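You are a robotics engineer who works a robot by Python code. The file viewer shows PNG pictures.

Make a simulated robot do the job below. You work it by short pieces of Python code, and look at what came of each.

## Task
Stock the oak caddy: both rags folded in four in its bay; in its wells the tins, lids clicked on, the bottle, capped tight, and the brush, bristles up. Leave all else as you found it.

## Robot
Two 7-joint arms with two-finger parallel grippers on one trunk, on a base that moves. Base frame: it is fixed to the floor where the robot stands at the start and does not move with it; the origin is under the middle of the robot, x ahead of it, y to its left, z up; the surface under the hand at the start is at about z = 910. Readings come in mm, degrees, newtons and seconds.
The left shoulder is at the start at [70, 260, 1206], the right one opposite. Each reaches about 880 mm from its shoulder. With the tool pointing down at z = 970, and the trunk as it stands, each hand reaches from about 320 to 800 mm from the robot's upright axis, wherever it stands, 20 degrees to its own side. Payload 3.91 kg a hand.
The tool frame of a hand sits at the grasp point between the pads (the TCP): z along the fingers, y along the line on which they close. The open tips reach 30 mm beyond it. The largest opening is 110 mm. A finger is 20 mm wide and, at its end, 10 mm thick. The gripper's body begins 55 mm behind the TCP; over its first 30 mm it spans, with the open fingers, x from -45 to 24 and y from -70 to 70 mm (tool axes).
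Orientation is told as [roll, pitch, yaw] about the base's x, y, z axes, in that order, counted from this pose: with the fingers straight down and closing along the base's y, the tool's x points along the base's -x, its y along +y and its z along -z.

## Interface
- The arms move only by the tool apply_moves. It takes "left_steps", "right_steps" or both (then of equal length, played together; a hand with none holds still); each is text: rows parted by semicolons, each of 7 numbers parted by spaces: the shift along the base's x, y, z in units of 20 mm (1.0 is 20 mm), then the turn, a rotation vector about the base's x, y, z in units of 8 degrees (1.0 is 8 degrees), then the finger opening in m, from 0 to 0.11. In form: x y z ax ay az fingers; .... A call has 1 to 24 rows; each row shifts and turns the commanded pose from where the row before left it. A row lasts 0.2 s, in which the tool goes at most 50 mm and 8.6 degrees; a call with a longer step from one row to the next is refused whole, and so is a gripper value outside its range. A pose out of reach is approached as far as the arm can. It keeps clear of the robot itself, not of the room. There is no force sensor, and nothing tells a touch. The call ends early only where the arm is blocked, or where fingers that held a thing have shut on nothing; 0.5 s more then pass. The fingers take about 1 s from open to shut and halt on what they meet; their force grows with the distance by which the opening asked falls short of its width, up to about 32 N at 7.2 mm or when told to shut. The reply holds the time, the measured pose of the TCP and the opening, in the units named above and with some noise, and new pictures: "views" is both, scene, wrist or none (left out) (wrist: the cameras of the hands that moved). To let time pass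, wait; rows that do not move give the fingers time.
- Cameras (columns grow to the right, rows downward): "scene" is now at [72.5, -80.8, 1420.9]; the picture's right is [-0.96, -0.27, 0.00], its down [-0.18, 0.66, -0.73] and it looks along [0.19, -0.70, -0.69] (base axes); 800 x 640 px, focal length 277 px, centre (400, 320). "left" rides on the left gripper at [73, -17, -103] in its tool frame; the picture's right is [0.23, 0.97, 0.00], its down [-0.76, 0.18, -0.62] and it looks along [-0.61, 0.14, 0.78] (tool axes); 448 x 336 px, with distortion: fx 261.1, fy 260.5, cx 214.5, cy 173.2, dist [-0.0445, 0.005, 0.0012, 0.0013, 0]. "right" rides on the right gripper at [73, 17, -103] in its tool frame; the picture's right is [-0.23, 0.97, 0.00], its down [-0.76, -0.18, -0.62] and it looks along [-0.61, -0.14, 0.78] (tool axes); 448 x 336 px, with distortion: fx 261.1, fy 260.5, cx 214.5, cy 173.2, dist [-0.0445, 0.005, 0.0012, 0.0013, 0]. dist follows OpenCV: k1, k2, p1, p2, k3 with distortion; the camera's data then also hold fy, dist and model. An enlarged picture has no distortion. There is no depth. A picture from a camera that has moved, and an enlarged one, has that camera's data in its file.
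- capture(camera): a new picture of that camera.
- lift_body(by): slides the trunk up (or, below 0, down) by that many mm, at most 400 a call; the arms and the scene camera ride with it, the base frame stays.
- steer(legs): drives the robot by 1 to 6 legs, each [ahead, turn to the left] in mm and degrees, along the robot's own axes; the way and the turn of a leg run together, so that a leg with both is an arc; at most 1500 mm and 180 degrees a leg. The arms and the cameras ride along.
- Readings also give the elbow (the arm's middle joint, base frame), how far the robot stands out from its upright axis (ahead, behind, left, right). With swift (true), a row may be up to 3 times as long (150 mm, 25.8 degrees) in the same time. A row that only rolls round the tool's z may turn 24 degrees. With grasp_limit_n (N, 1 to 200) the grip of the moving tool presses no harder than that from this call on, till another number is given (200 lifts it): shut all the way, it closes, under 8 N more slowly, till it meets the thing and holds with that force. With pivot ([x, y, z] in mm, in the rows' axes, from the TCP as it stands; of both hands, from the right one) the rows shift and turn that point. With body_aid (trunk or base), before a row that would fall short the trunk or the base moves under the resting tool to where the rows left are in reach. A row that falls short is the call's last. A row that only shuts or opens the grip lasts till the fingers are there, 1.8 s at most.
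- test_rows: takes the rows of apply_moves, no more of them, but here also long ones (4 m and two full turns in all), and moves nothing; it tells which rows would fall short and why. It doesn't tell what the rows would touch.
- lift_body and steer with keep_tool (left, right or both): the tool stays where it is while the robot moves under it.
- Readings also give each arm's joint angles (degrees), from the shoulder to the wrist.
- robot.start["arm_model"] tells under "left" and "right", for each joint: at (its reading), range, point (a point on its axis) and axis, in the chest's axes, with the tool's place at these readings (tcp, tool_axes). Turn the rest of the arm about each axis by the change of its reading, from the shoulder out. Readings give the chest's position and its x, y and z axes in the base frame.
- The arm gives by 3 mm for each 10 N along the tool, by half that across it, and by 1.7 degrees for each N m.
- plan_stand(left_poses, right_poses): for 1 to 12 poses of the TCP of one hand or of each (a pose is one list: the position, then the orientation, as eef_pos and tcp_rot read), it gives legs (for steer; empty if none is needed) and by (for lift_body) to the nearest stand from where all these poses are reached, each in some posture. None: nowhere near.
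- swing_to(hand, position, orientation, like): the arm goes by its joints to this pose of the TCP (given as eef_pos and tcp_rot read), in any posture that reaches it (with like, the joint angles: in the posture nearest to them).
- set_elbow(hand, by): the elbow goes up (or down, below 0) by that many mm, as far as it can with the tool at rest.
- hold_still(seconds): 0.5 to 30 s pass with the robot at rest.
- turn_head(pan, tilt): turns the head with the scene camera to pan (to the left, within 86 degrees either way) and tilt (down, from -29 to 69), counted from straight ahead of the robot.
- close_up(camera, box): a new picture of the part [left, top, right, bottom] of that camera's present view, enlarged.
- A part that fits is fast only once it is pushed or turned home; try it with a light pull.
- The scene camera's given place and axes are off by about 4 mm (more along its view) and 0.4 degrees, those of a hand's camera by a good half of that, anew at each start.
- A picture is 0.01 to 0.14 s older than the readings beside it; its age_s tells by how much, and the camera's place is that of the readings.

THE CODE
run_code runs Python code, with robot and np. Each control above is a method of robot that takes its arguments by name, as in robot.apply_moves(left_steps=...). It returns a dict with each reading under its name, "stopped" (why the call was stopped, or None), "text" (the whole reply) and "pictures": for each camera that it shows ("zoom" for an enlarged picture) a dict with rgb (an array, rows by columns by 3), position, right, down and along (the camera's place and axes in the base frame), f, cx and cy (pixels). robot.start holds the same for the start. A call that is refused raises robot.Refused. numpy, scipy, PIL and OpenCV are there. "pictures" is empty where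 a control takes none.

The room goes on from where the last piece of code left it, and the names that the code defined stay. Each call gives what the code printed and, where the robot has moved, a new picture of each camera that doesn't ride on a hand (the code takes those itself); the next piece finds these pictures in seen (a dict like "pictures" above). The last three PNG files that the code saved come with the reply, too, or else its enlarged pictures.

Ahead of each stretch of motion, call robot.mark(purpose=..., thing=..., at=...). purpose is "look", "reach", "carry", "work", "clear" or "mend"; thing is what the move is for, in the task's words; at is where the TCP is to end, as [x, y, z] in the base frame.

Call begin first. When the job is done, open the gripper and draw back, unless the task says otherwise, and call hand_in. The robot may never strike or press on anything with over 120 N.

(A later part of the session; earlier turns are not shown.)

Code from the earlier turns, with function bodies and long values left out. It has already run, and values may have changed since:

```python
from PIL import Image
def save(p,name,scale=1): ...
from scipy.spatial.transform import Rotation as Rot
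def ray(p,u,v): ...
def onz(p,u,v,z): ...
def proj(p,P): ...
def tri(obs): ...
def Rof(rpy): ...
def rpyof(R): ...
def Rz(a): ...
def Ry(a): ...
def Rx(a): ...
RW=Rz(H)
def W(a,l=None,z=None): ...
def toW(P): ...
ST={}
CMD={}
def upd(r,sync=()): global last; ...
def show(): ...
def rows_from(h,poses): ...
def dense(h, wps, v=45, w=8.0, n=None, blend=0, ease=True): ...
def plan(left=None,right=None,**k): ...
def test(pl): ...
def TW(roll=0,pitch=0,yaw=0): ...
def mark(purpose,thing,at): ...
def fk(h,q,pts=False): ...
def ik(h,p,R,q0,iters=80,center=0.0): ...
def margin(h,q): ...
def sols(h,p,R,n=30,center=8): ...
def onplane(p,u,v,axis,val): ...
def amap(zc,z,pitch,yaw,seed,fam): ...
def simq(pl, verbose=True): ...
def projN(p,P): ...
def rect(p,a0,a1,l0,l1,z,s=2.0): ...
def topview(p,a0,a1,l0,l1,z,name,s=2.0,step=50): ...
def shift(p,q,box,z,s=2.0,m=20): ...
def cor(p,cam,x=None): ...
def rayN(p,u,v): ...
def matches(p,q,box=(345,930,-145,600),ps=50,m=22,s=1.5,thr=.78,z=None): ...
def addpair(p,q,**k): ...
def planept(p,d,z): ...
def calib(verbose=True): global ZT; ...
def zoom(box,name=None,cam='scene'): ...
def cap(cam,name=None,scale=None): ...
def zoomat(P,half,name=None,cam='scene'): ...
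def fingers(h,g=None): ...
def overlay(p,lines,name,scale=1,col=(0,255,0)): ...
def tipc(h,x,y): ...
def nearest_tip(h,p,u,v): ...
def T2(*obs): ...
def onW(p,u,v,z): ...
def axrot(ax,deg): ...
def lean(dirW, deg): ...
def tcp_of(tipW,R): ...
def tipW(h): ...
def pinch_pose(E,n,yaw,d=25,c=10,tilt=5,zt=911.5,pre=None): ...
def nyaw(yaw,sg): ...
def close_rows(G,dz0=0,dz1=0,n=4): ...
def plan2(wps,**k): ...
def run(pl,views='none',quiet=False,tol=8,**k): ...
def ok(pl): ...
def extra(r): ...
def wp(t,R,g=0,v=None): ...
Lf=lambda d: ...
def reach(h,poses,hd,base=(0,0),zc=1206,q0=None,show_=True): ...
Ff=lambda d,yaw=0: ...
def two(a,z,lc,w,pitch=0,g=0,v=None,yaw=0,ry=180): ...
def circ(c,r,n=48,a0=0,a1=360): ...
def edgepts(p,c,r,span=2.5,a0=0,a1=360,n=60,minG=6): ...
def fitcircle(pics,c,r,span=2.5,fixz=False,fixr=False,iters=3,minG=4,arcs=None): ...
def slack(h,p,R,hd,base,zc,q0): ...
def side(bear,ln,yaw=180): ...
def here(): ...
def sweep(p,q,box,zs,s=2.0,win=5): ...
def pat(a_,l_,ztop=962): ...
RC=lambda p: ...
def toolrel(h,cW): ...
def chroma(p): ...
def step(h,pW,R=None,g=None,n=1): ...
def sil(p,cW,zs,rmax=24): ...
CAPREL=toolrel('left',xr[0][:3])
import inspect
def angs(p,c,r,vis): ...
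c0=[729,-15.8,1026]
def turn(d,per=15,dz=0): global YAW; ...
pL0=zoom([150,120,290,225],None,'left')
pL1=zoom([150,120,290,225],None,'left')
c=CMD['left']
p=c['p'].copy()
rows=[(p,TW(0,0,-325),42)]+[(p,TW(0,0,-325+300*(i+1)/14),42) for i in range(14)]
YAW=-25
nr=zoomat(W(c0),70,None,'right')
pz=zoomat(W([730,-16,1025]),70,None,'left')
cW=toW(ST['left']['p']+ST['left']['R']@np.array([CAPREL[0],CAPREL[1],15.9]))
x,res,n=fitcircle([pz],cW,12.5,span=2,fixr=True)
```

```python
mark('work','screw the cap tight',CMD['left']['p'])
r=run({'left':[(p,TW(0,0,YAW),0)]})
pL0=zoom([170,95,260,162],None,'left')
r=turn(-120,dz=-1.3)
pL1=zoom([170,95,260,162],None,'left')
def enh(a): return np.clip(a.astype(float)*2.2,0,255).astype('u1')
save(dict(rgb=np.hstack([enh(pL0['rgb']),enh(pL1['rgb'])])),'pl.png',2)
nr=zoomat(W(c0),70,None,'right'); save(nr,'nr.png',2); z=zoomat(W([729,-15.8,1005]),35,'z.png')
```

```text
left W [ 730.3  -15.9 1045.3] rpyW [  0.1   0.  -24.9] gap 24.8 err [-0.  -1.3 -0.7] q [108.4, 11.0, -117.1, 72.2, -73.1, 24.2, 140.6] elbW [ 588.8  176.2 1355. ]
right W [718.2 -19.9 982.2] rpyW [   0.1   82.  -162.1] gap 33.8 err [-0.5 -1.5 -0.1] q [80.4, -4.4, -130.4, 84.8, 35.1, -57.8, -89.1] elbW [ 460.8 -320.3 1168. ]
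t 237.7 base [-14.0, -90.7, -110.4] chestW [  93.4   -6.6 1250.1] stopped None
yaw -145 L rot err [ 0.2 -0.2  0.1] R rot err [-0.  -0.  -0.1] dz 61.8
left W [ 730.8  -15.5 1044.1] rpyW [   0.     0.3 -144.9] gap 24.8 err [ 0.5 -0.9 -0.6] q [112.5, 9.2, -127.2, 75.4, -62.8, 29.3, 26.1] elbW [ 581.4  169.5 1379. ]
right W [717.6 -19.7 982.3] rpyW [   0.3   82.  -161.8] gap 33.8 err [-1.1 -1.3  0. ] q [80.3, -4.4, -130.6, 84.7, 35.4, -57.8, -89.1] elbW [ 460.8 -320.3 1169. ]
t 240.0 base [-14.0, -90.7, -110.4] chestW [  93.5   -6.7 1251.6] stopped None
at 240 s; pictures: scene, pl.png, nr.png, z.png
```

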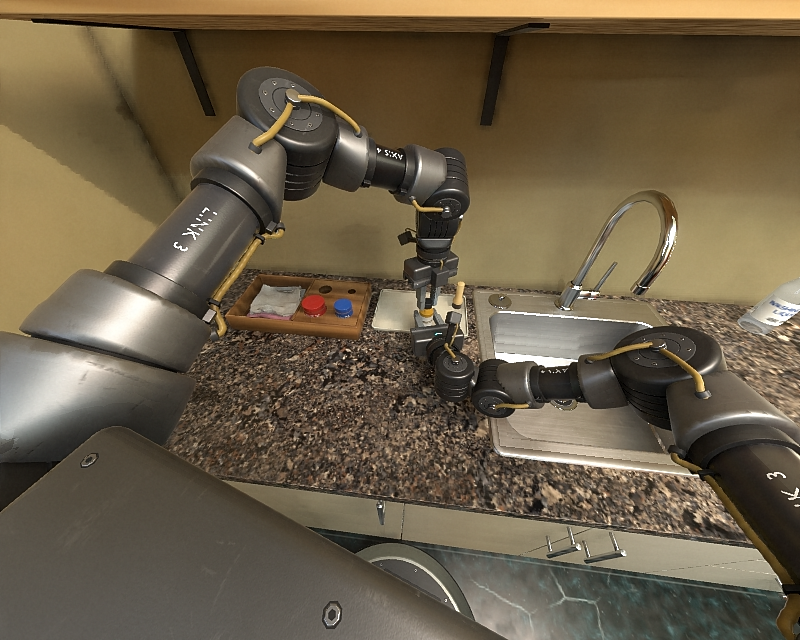

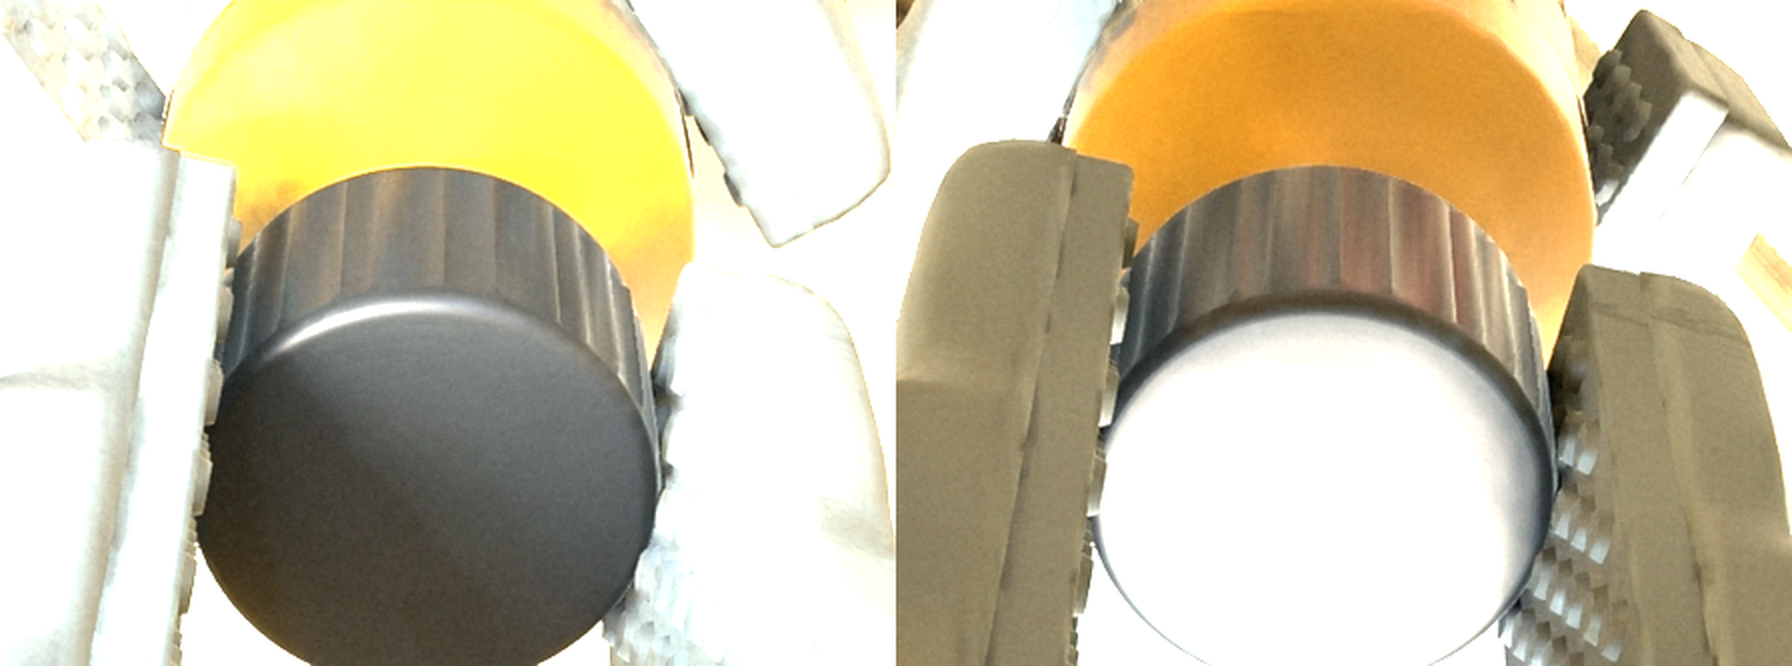

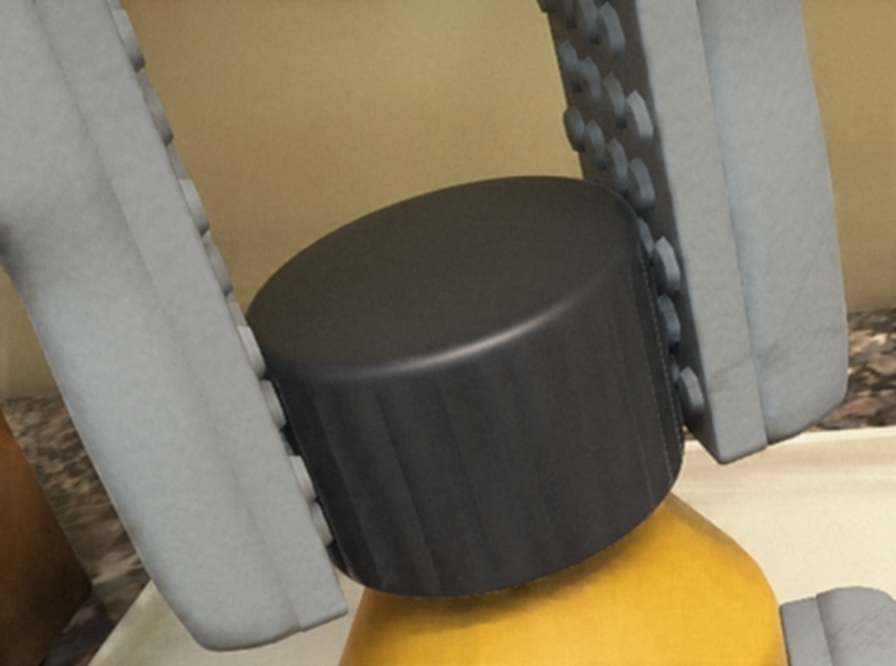

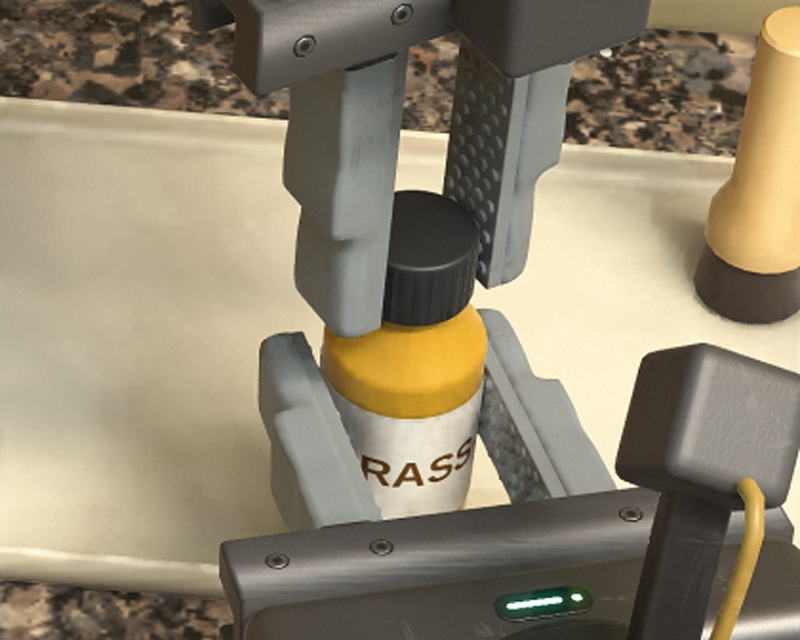

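```python
pL0=pL1
r=turn(-100,dz=-1.0)
pL1=zoom([170,95,260,162],None,'left')
save(dict(rgb=np.hstack([enh(pL0['rgb']),enh(pL1['rgb'])])),'pl.png',2)
nr=zoomat(W(c0),70,None,'right'); save(nr,'nr.png',2); z=zoomat(W([729,-15.8,1005]),35,'z.png')
```

```text
yaw -245 L rot err [-0.1 -0.4  0.1] R rot err [-0.1 -0.2 -0.4] dz 60.7
left W [ 730.5  -16.1 1043.4] rpyW [ -0.3   0.3 115.1] gap 24.8 err [ 0.2 -1.5 -0.3] q [112.6, 9.3, -127.3, 75.8, -62.3, 29.1, -73.5] elbW [ 581.3  170.5 1379. ]
right W [717.8 -19.4 982.7] rpyW [   1.4   82.1 -161. ] gap 33.8 err [-1.  -1.   0.4] q [80.3, -4.6, -130.6, 84.7, 35.4, -58.1, -89.2] elbW [ 461.8 -319.2 1169. ]
t 242.1 base [-14.0, -90.7, -110.4] chestW [  93.3   -6.5 1251.5] stopped None
at 242 s; pictures: scene, pl.png, nr.png, z.png
```

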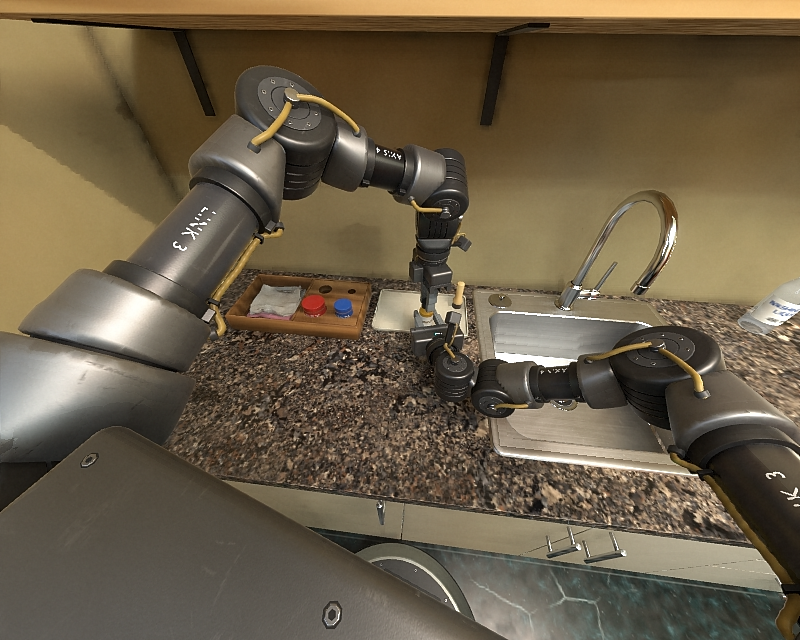

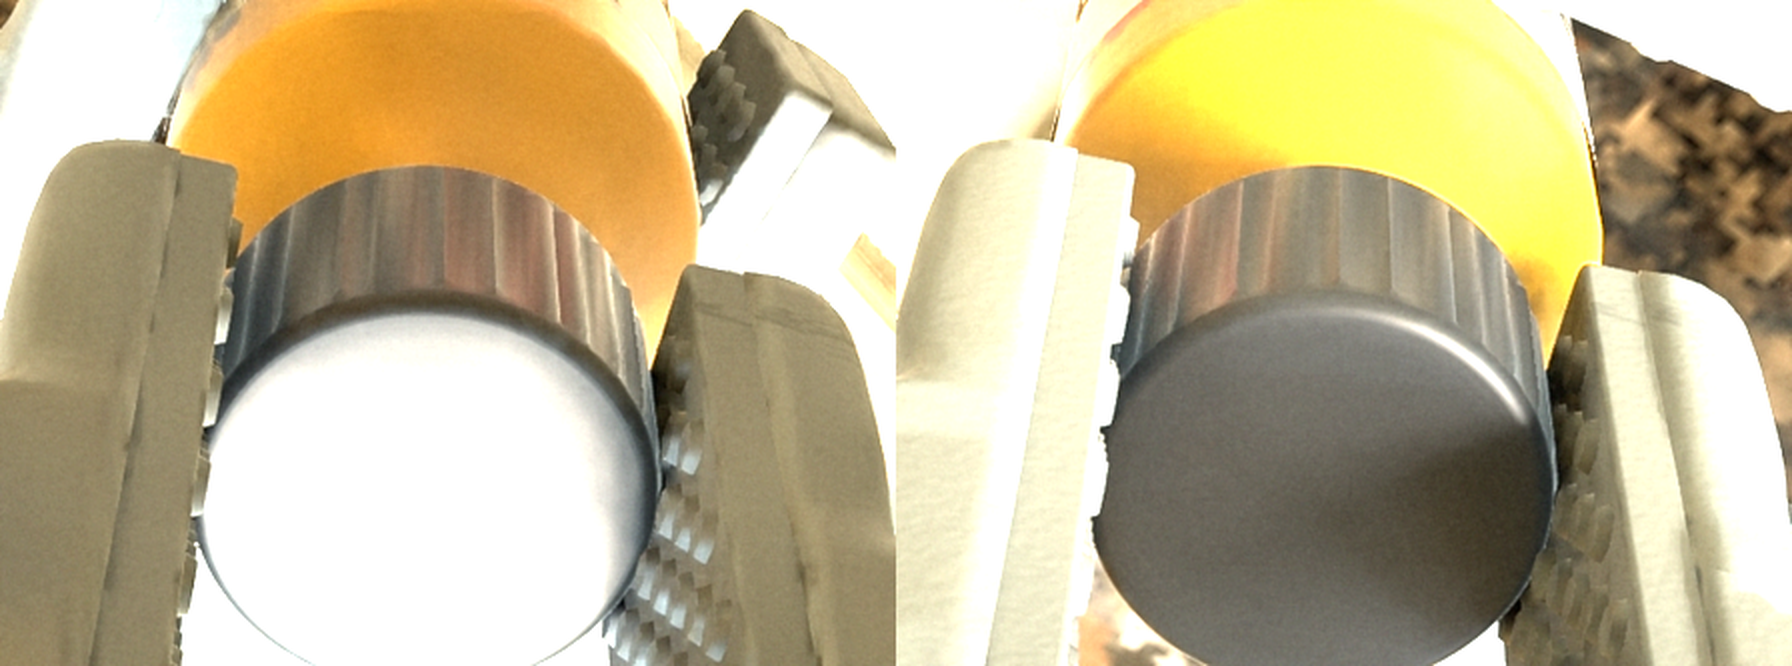

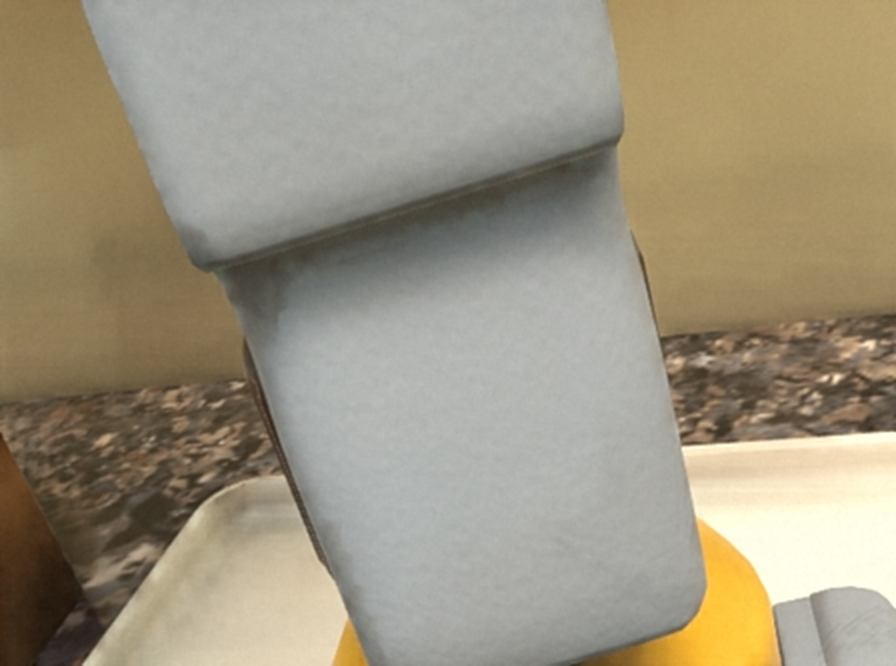

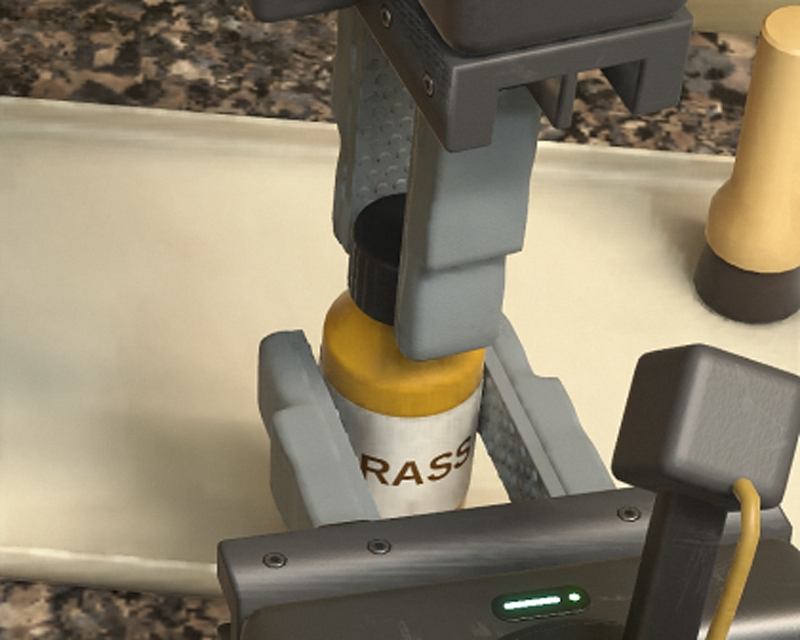

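```python
pL0=pL1; z0=z
r=turn(-45,per=12,dz=-0.4)
pL1=zoom([170,95,260,162],None,'left')
save(dict(rgb=np.hstack([enh(pL0['rgb']),enh(pL1['rgb'])])),'pl.png',2)
nr=zoomat(W(c0),70,None,'right'); save(nr,'nr.png',2); z=zoomat(W([729,-15.8,1005]),35,'z.png')
```

```text
yaw -290 L rot err [-0.1 -0.3  0.5] R rot err [-0.  -0.1 -0.4] dz 60.6
left W [ 730.5  -15.6 1043. ] rpyW [-0.3  0.  70.5] gap 25.0 err [ 0.2 -1.  -0.3] q [112.3, 9.5, -126.5, 75.5, -63.3, 28.9, -118.7] elbW [ 581.2  171.5 1377. ]
right W [718.4 -19.6 982.4] rpyW [   0.3   82.1 -162.1] gap 34.0 err [-0.3 -1.3  0.1] q [80.3, -4.5, -130.4, 84.7, 35.2, -58.0, -89.1] elbW [ 460.7 -319.3 1168. ]
t 243.6 base [-14.0, -90.7, -110.4] chestW [  93.5   -6.5 1250.8] stopped None
at 244 s; pictures: scene, pl.png, nr.png, z.png
```

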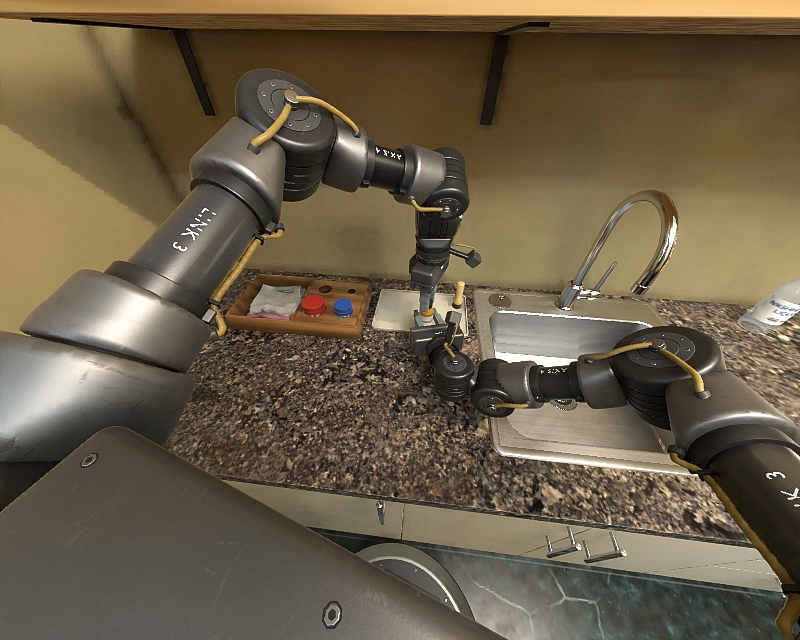

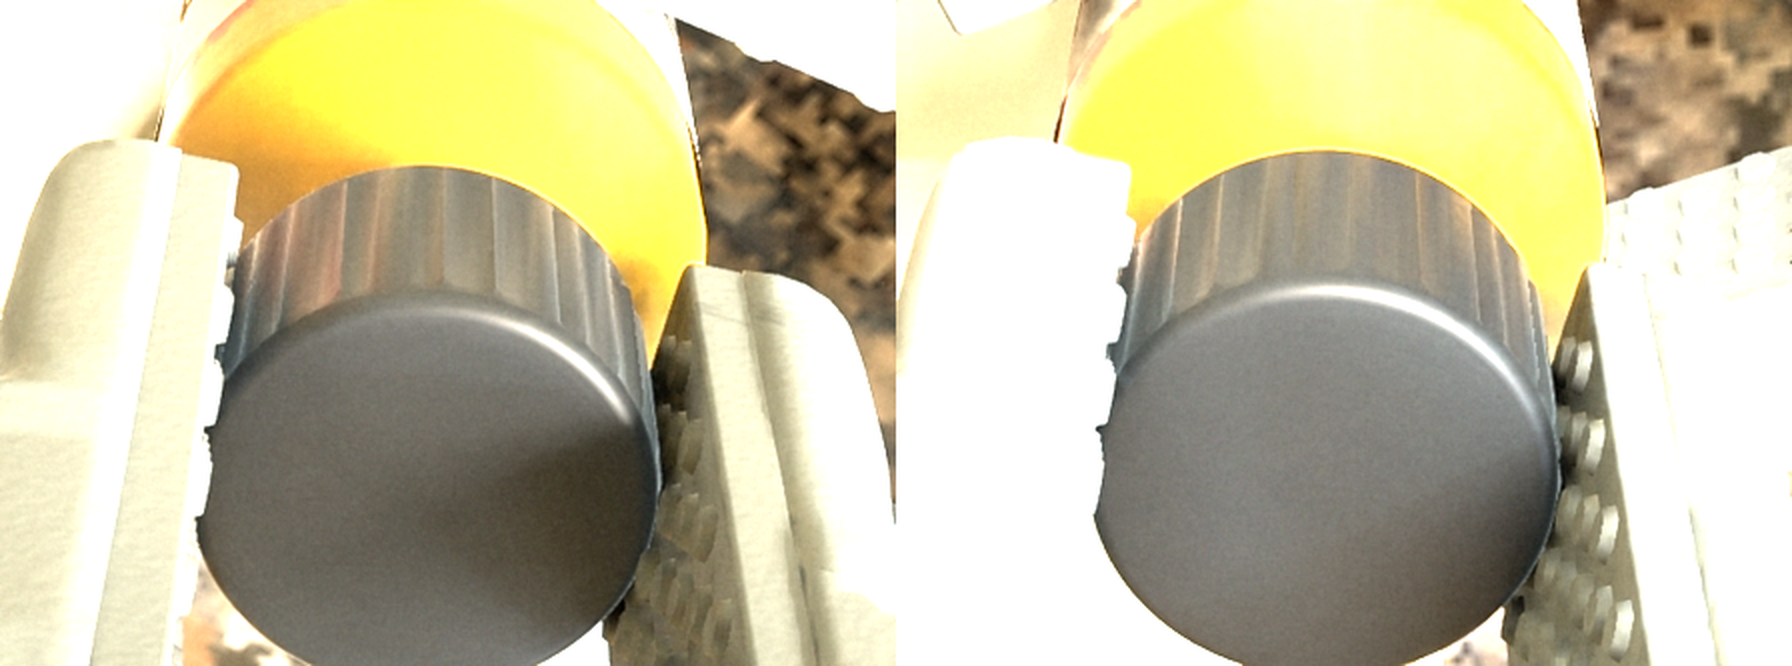

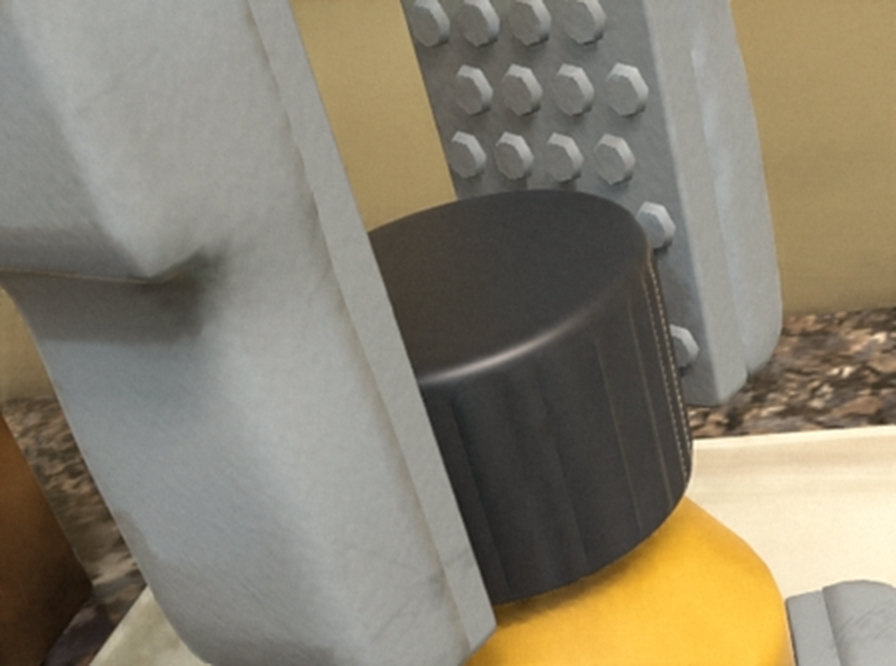

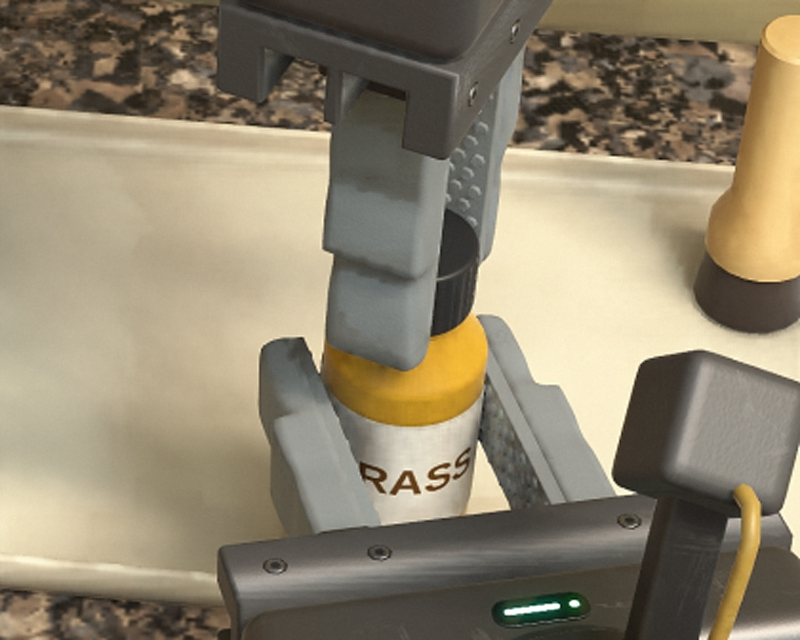

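```python
pr=cap('right'); u,v=proj(pr,W([730,-16,1018])); box=[u-56,v-42,u+56,v+42]; print(box)
pR0=zoom(box,None,'right'); pL0=pL1; z0=zoomat(W([729,-15.8,995]),22)
r=turn(-20,per=7)
pR1=zoom(box,None,'right'); pL1=zoom([170,95,260,162],None,'left'); z1=zoomat(W([729,-15.8,995]),22)
save(dict(rgb=np.hstack([enh(pL0['rgb']),enh(pL1['rgb'])])),'pl.png',2)
save(dict(rgb=np.hstack([enh(pR0['rgb']),enh(pR1['rgb'])])),'pr.png',2)
save(dict(rgb=np.hstack([z0['rgb'],z1['rgb']])),'z.png',1)
```

```text
[np.float64(142.6223138699871), np.float64(45.18648312327383), np.float64(254.6223138699871), np.float64(129.18648312327383)]
yaw -310 L rot err [-0.2 -0.1  0.8] R rot err [-0.  -0.1 -0.5] dz 60.6
left W [ 730.   -15.7 1043. ] rpyW [-0.2  0.1 50.8] gap 25.2 err [-0.3 -1.1 -0.3] q [113.8, 8.7, -130.2, 76.6, -59.2, 30.8, -136.1] elbW [ 578.5  168.2 1385. ]
right W [718.2 -19.7 982.4] rpyW [   0.5   82.1 -162. ] gap 34.0 err [-0.5 -1.3  0.1] q [80.3, -4.6, -130.4, 84.6, 35.2, -58.2, -89.1] elbW [ 461.7 -319.2 1168. ]
t 244.5 base [-14.0, -90.7, -110.4] chestW [  93.3   -6.6 1250.8] stopped None
at 244 s; pictures: scene, pl.png, pr.png, z.png
```

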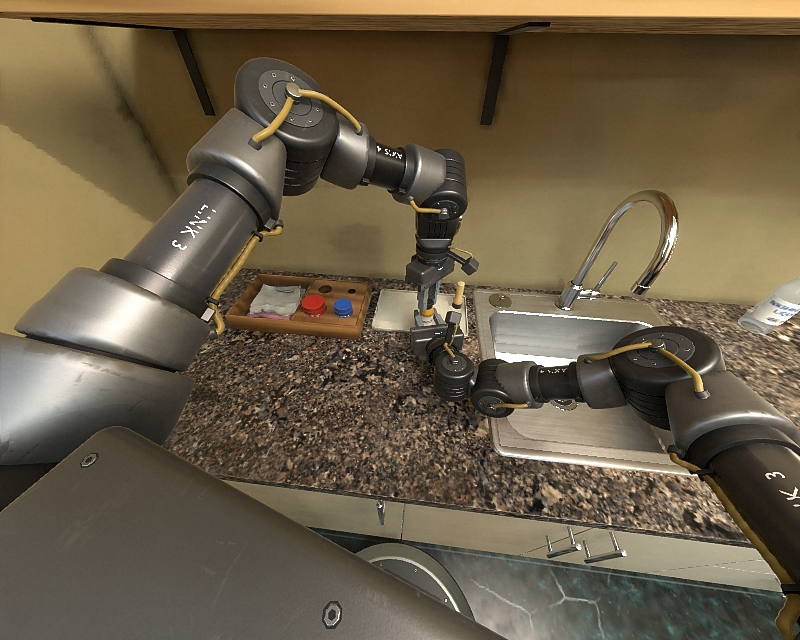

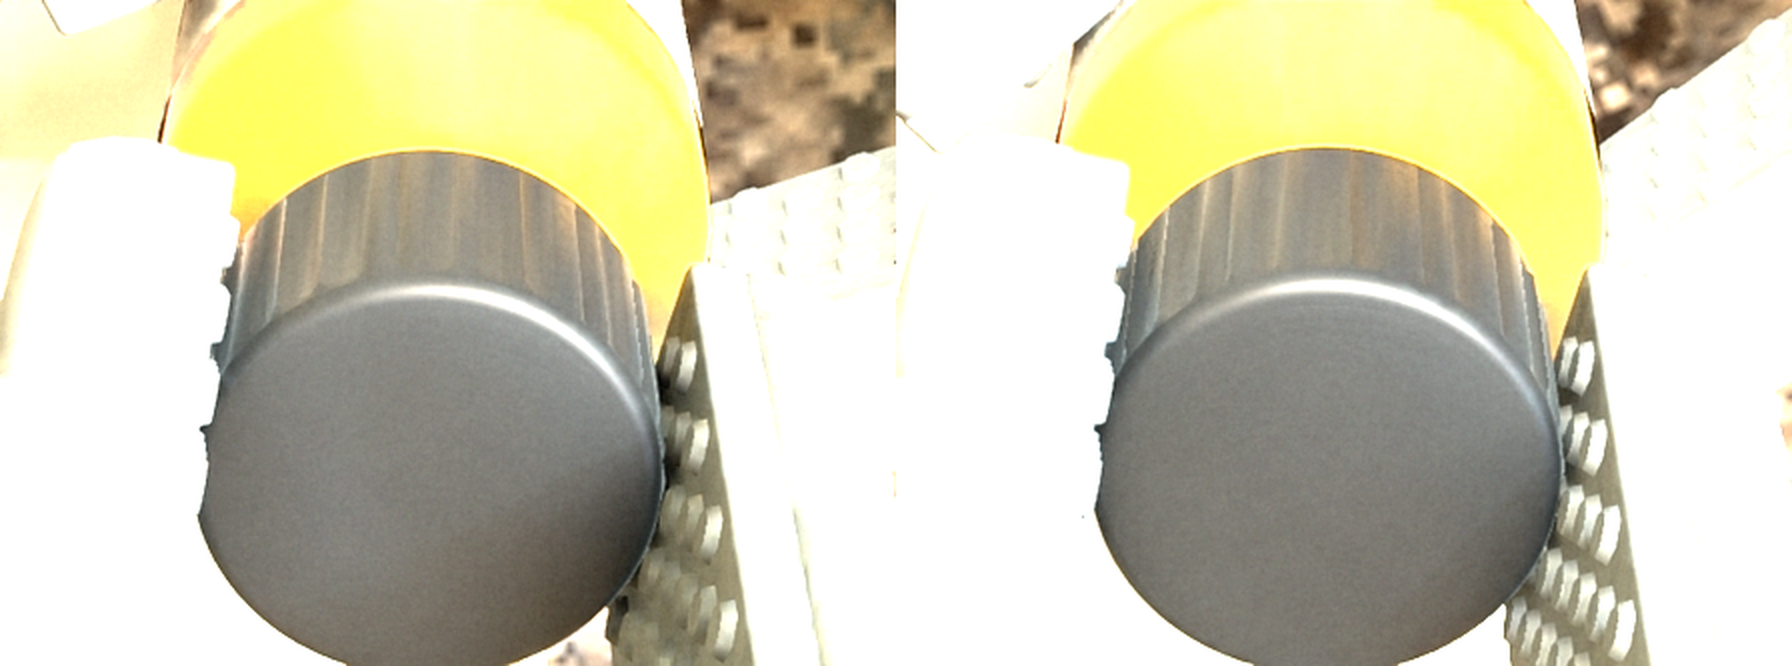

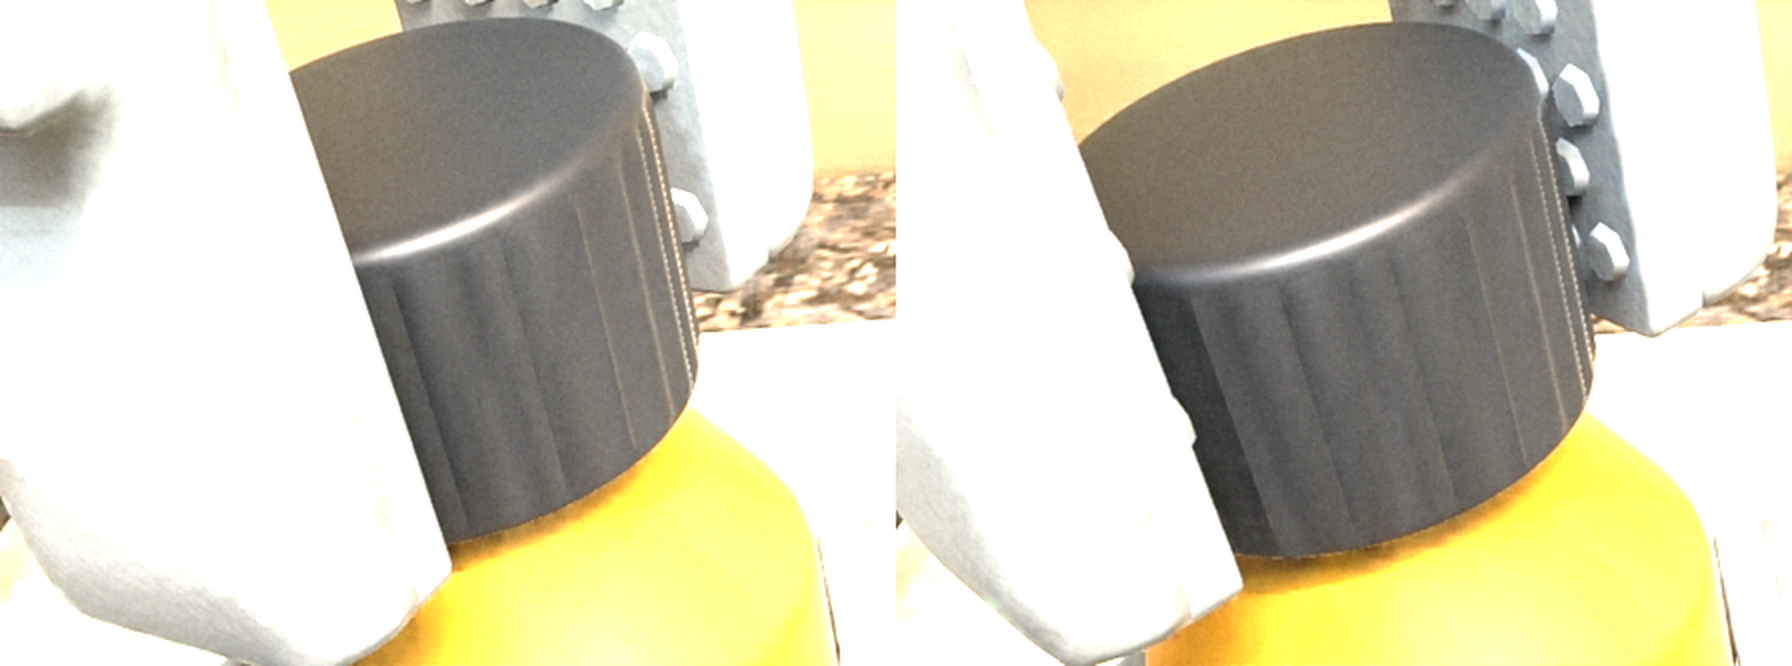

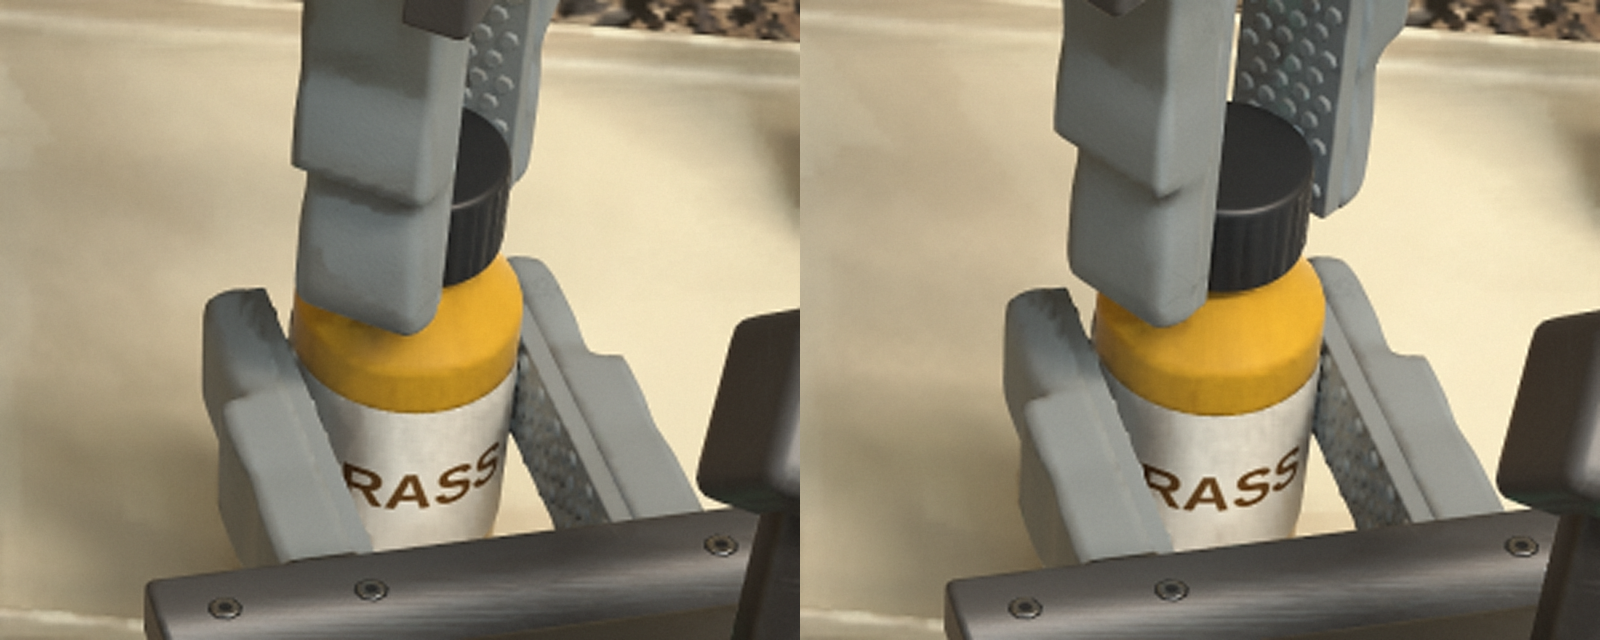

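```python
show()
B=(93,-6); HD=-15; ZC=1251
for yaw in (-310,-270,-225):
    reach('left',[(W(730,-16,1050),TW(0,0,-310)),(W(790,60,1082),TW(0,0,(yaw-310)/2)),(W(812,150,1082),TW(0,0,yaw)),(W(825,278,1078),TW(0,0,yaw)),(W(825,278,1048),TW(0,0,yaw)),(W(825,278,1095),TW(0,0,yaw))],HD,B,ZC)
t=test(plan(left=[(W(790,60,1082),TW(0,0,-295),0),(W(815,150,1082),TW(0,0,-283),0),(W(825,278,1078),TW(0,0,-270),0),(W(825,278,1048),TW(0,0,-270),0),(W(825,278,1085),TW(0,0,-270),0)]))
```

```text
left W [ 730.   -15.7 1043. ] rpyW [-0.2  0.1 50.8] gap 25.2 err [-0.3 -1.1 -0.3] q [113.8, 8.7, -130.2, 76.6, -59.2, 30.8, -136.1] elbW [ 578.5  168.2 1385. ]
right W [718.2 -19.7 982.4] rpyW [   0.5   82.1 -162. ] gap 34.0 err [-0.5 -1.3  0.1] q [80.3, -4.6, -130.4, 84.6, 35.2, -58.2, -89.1] elbW [ 461.7 -319.2 1168. ]
t 244.5 base [-14.0, -90.7, -110.4] chestW [  93.3   -6.6 1250.8] stopped None
left hd -15 (93, -6) 1251
   [ 112.    9. -126.   75.  -65.   30. -140.] e0 m19
   [ 116.   12. -136.   64.  -63.   40. -154.] e0 m11
   [ 117.   20. -141.   63.  -63.   40. -163.] e0 m6
   [ 120.   36. -141.   73.  -61.   28. -163.] e18 m6
   [ 117.   36. -141.   72.  -59.   27. -163.] e16 m6
   [ 122.   36. -141.   73.  -62.   28. -163.] e19 m6
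left hd -15 (93, -6) 1251
   [ 112.    9. -126.   75.  -65.   30. -140.] e0 m19
   [ 114.   13. -132.   62.  -68.   37. -137.] e0 m15
   [ 113.   21. -132.   59.  -72.   35. -129.] e0 m12
   [ 114.   31. -138.   54.  -73.   37. -145.] e0 m9
   [ 110.   32. -134.   55.  -72.   33. -144.] e0 m12
   [ 116.   30. -140.   53.  -74.   39. -146.] e0 m7
left hd -15 (93, -6) 1251
   [ 112.    9. -126.   75.  -65.   30. -140.] e0 m19
   [ 113.   13. -129.   61.  -71.   35. -117.] e0 m13
   [ 112.   22. -129.   58.  -75.   33.  -86.] e0 m9
   [ 112.   31. -132.   51.  -78.   33. -103.] e0 m6
   [ 108.   33. -129.   52.  -77.   29. -103.] e0 m7
   [ 114.   30. -134.   50.  -79.   36. -104.] e0 m5
every row is in reach
at 244 s; pictures: scene
```

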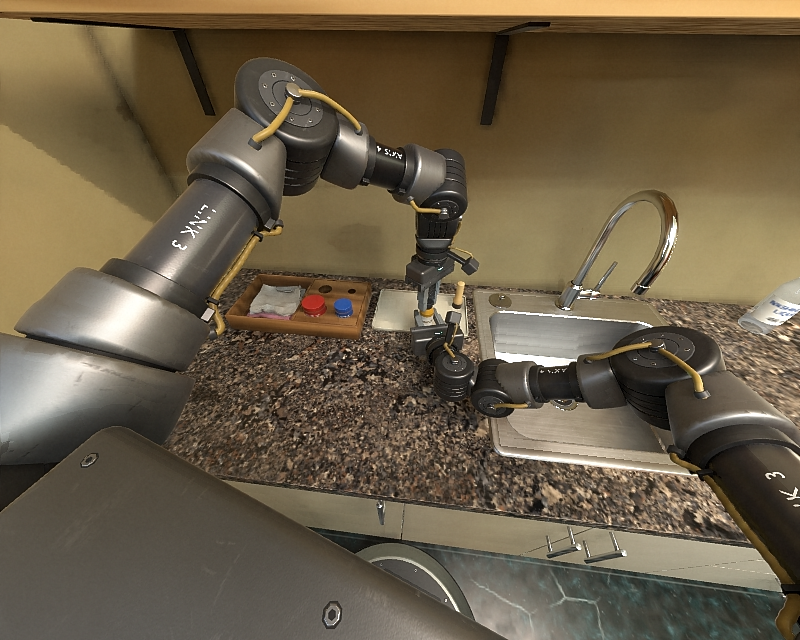

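```python
mark('work','light pull on the cap',CMD['left']['p']+[0,0,5])
pL=toW(CMD['left']['p']); print(pL)
d0=ST['left']['p'][2]-ST['right']['p'][2]
r=step('left',pL+[0,0,5],n=1); show()
print('gap between hands',d0,'->',ST['left']['p'][2]-ST['right']['p'][2])
```

```text
[ 730.3  -14.6 1043.3]
cmd z 1048.3  meas [ 730.5  -15.7 1045.5] err [ 0.2 -1.1 -2.8] rpy [-0.2  0.  50.8] gap 25.0
left W [ 730.5  -15.7 1045.5] rpyW [-0.2  0.  50.8] gap 25.0 err [ 0.2 -1.1 -2.8] q [114.0, 8.6, -130.2, 76.4, -59.3, 31.1, -136.3] elbW [ 577.6  167.1 1386. ]
right W [718.8 -19.5 984.8] rpyW [  -0.1   82.2 -162.5] gap 34.0 err [ 0.1 -1.1  2.5] q [80.5, -4.5, -130.2, 84.8, 35.2, -58.1, -89.1] elbW [ 461.7 -319.2 1169. ]
t 244.9 base [-14.0, -90.7, -110.4] chestW [  93.3   -6.6 1250.8] stopped None
gap between hands 60.60000000000002 -> 60.700000000000045
at 245 s; pictures: scene
```

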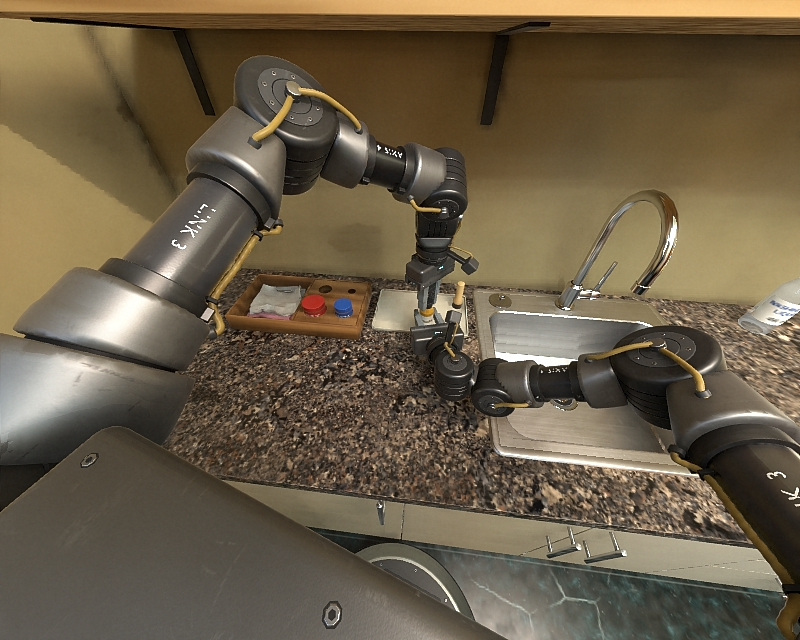

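```python
pR=CMD['right']['p'].copy(); RR=CMD['right']['R']
pb=pR-42*RR[:,2]
mark('clear','bottle',pb)
r=run({'right':[(pR,RR,52),(pR-14*RR[:,2],RR,52),(pR-30*RR[:,2],RR,52),(pb,RR,52)]})
z=zoomat(W([730,-16,990]),40,'z.png'); pr=cap('right','pr.png')
```

```text
left W [ 730.   -15.5 1048. ] rpyW [-0.2  0.1 50.2] gap 25.0 err [-0.3 -0.9 -0.3] q [114.3, 8.7, -130.2, 76.5, -59.4, 31.4, -136.9] elbW [ 576.5  168.  1388. ]
right W [679.  -32.  988.3] rpyW [  -0.3   82.2 -162.2] gap 52.0 err [-0.2 -0.7  0.2] q [77.5, -0.8, -129.9, 93.7, 49.5, -60.4, -106.3] elbW [ 452.9 -342.2 1150. ]
t 246.7 base [-14.0, -90.7, -110.4] chestW [  93.5   -6.6 1251.1] stopped None
at 247 s; pictures: scene, z.png, pr.png
```

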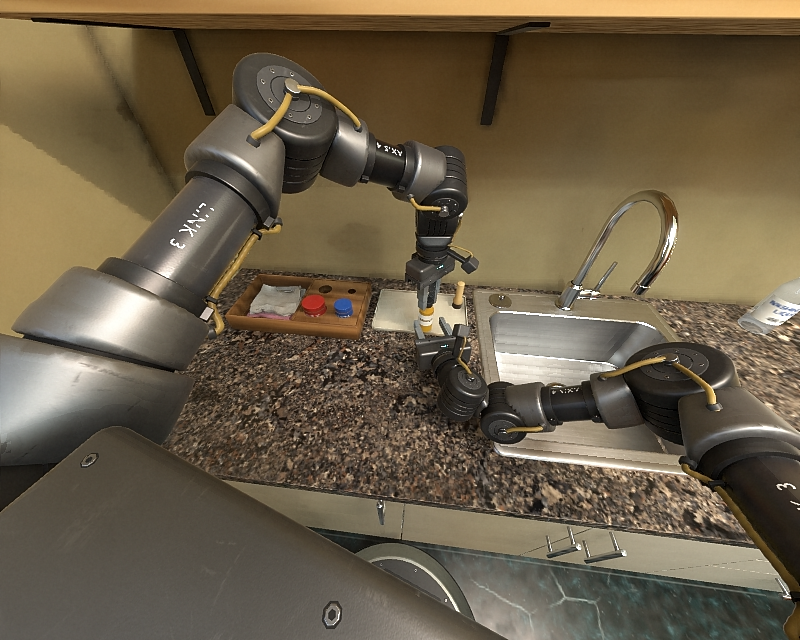

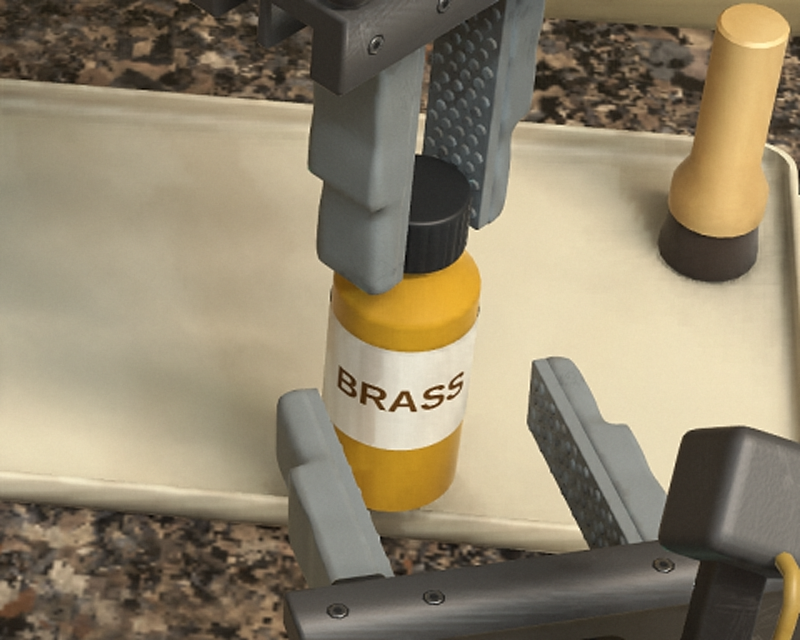

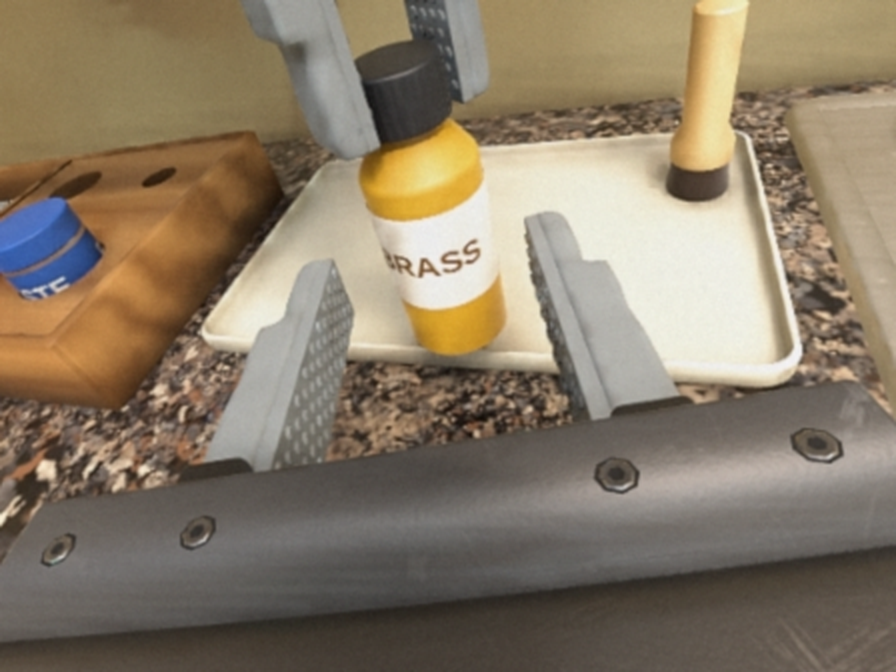

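```python
bW=toW(ST['left']['p']+ST['left']['R']@np.array([0,0,108.6])); print(bW)
zr=zoomat(W(bW+[0,0,20]),70,None,'right'); zs=zoomat(W(bW+[0,0,30]),25); zl=zoomat(W(bW+[0,0,30]),60,None,'left')
L=[circ(bW,17.9),circ(bW+[0,0,21],17.9),circ(bW+[0,0,58],17.9)]
overlay(zr,L,'a.png',2); overlay(zs,L,'b.png',1); overlay(zl,L,'c.png',2)
ims=[Image.open(n) for n in('a.png','b.png','c.png')]
im=Image.new('RGB',(sum(i.width for i in ims),672)); x=0
for i in ims: im.paste(i,(x,0)); x+=i.width
im.save('m.png')
zt=zoom([0,80,100,155],None,'right'); save(zt,'zt.png',2)
zt2=zoomat(W(738,238,975),40,'zt2.png')
```

```text
[730.2 -15.9 939.4]
at 247 s; pictures: c.png, zt.png, zt2.png
```

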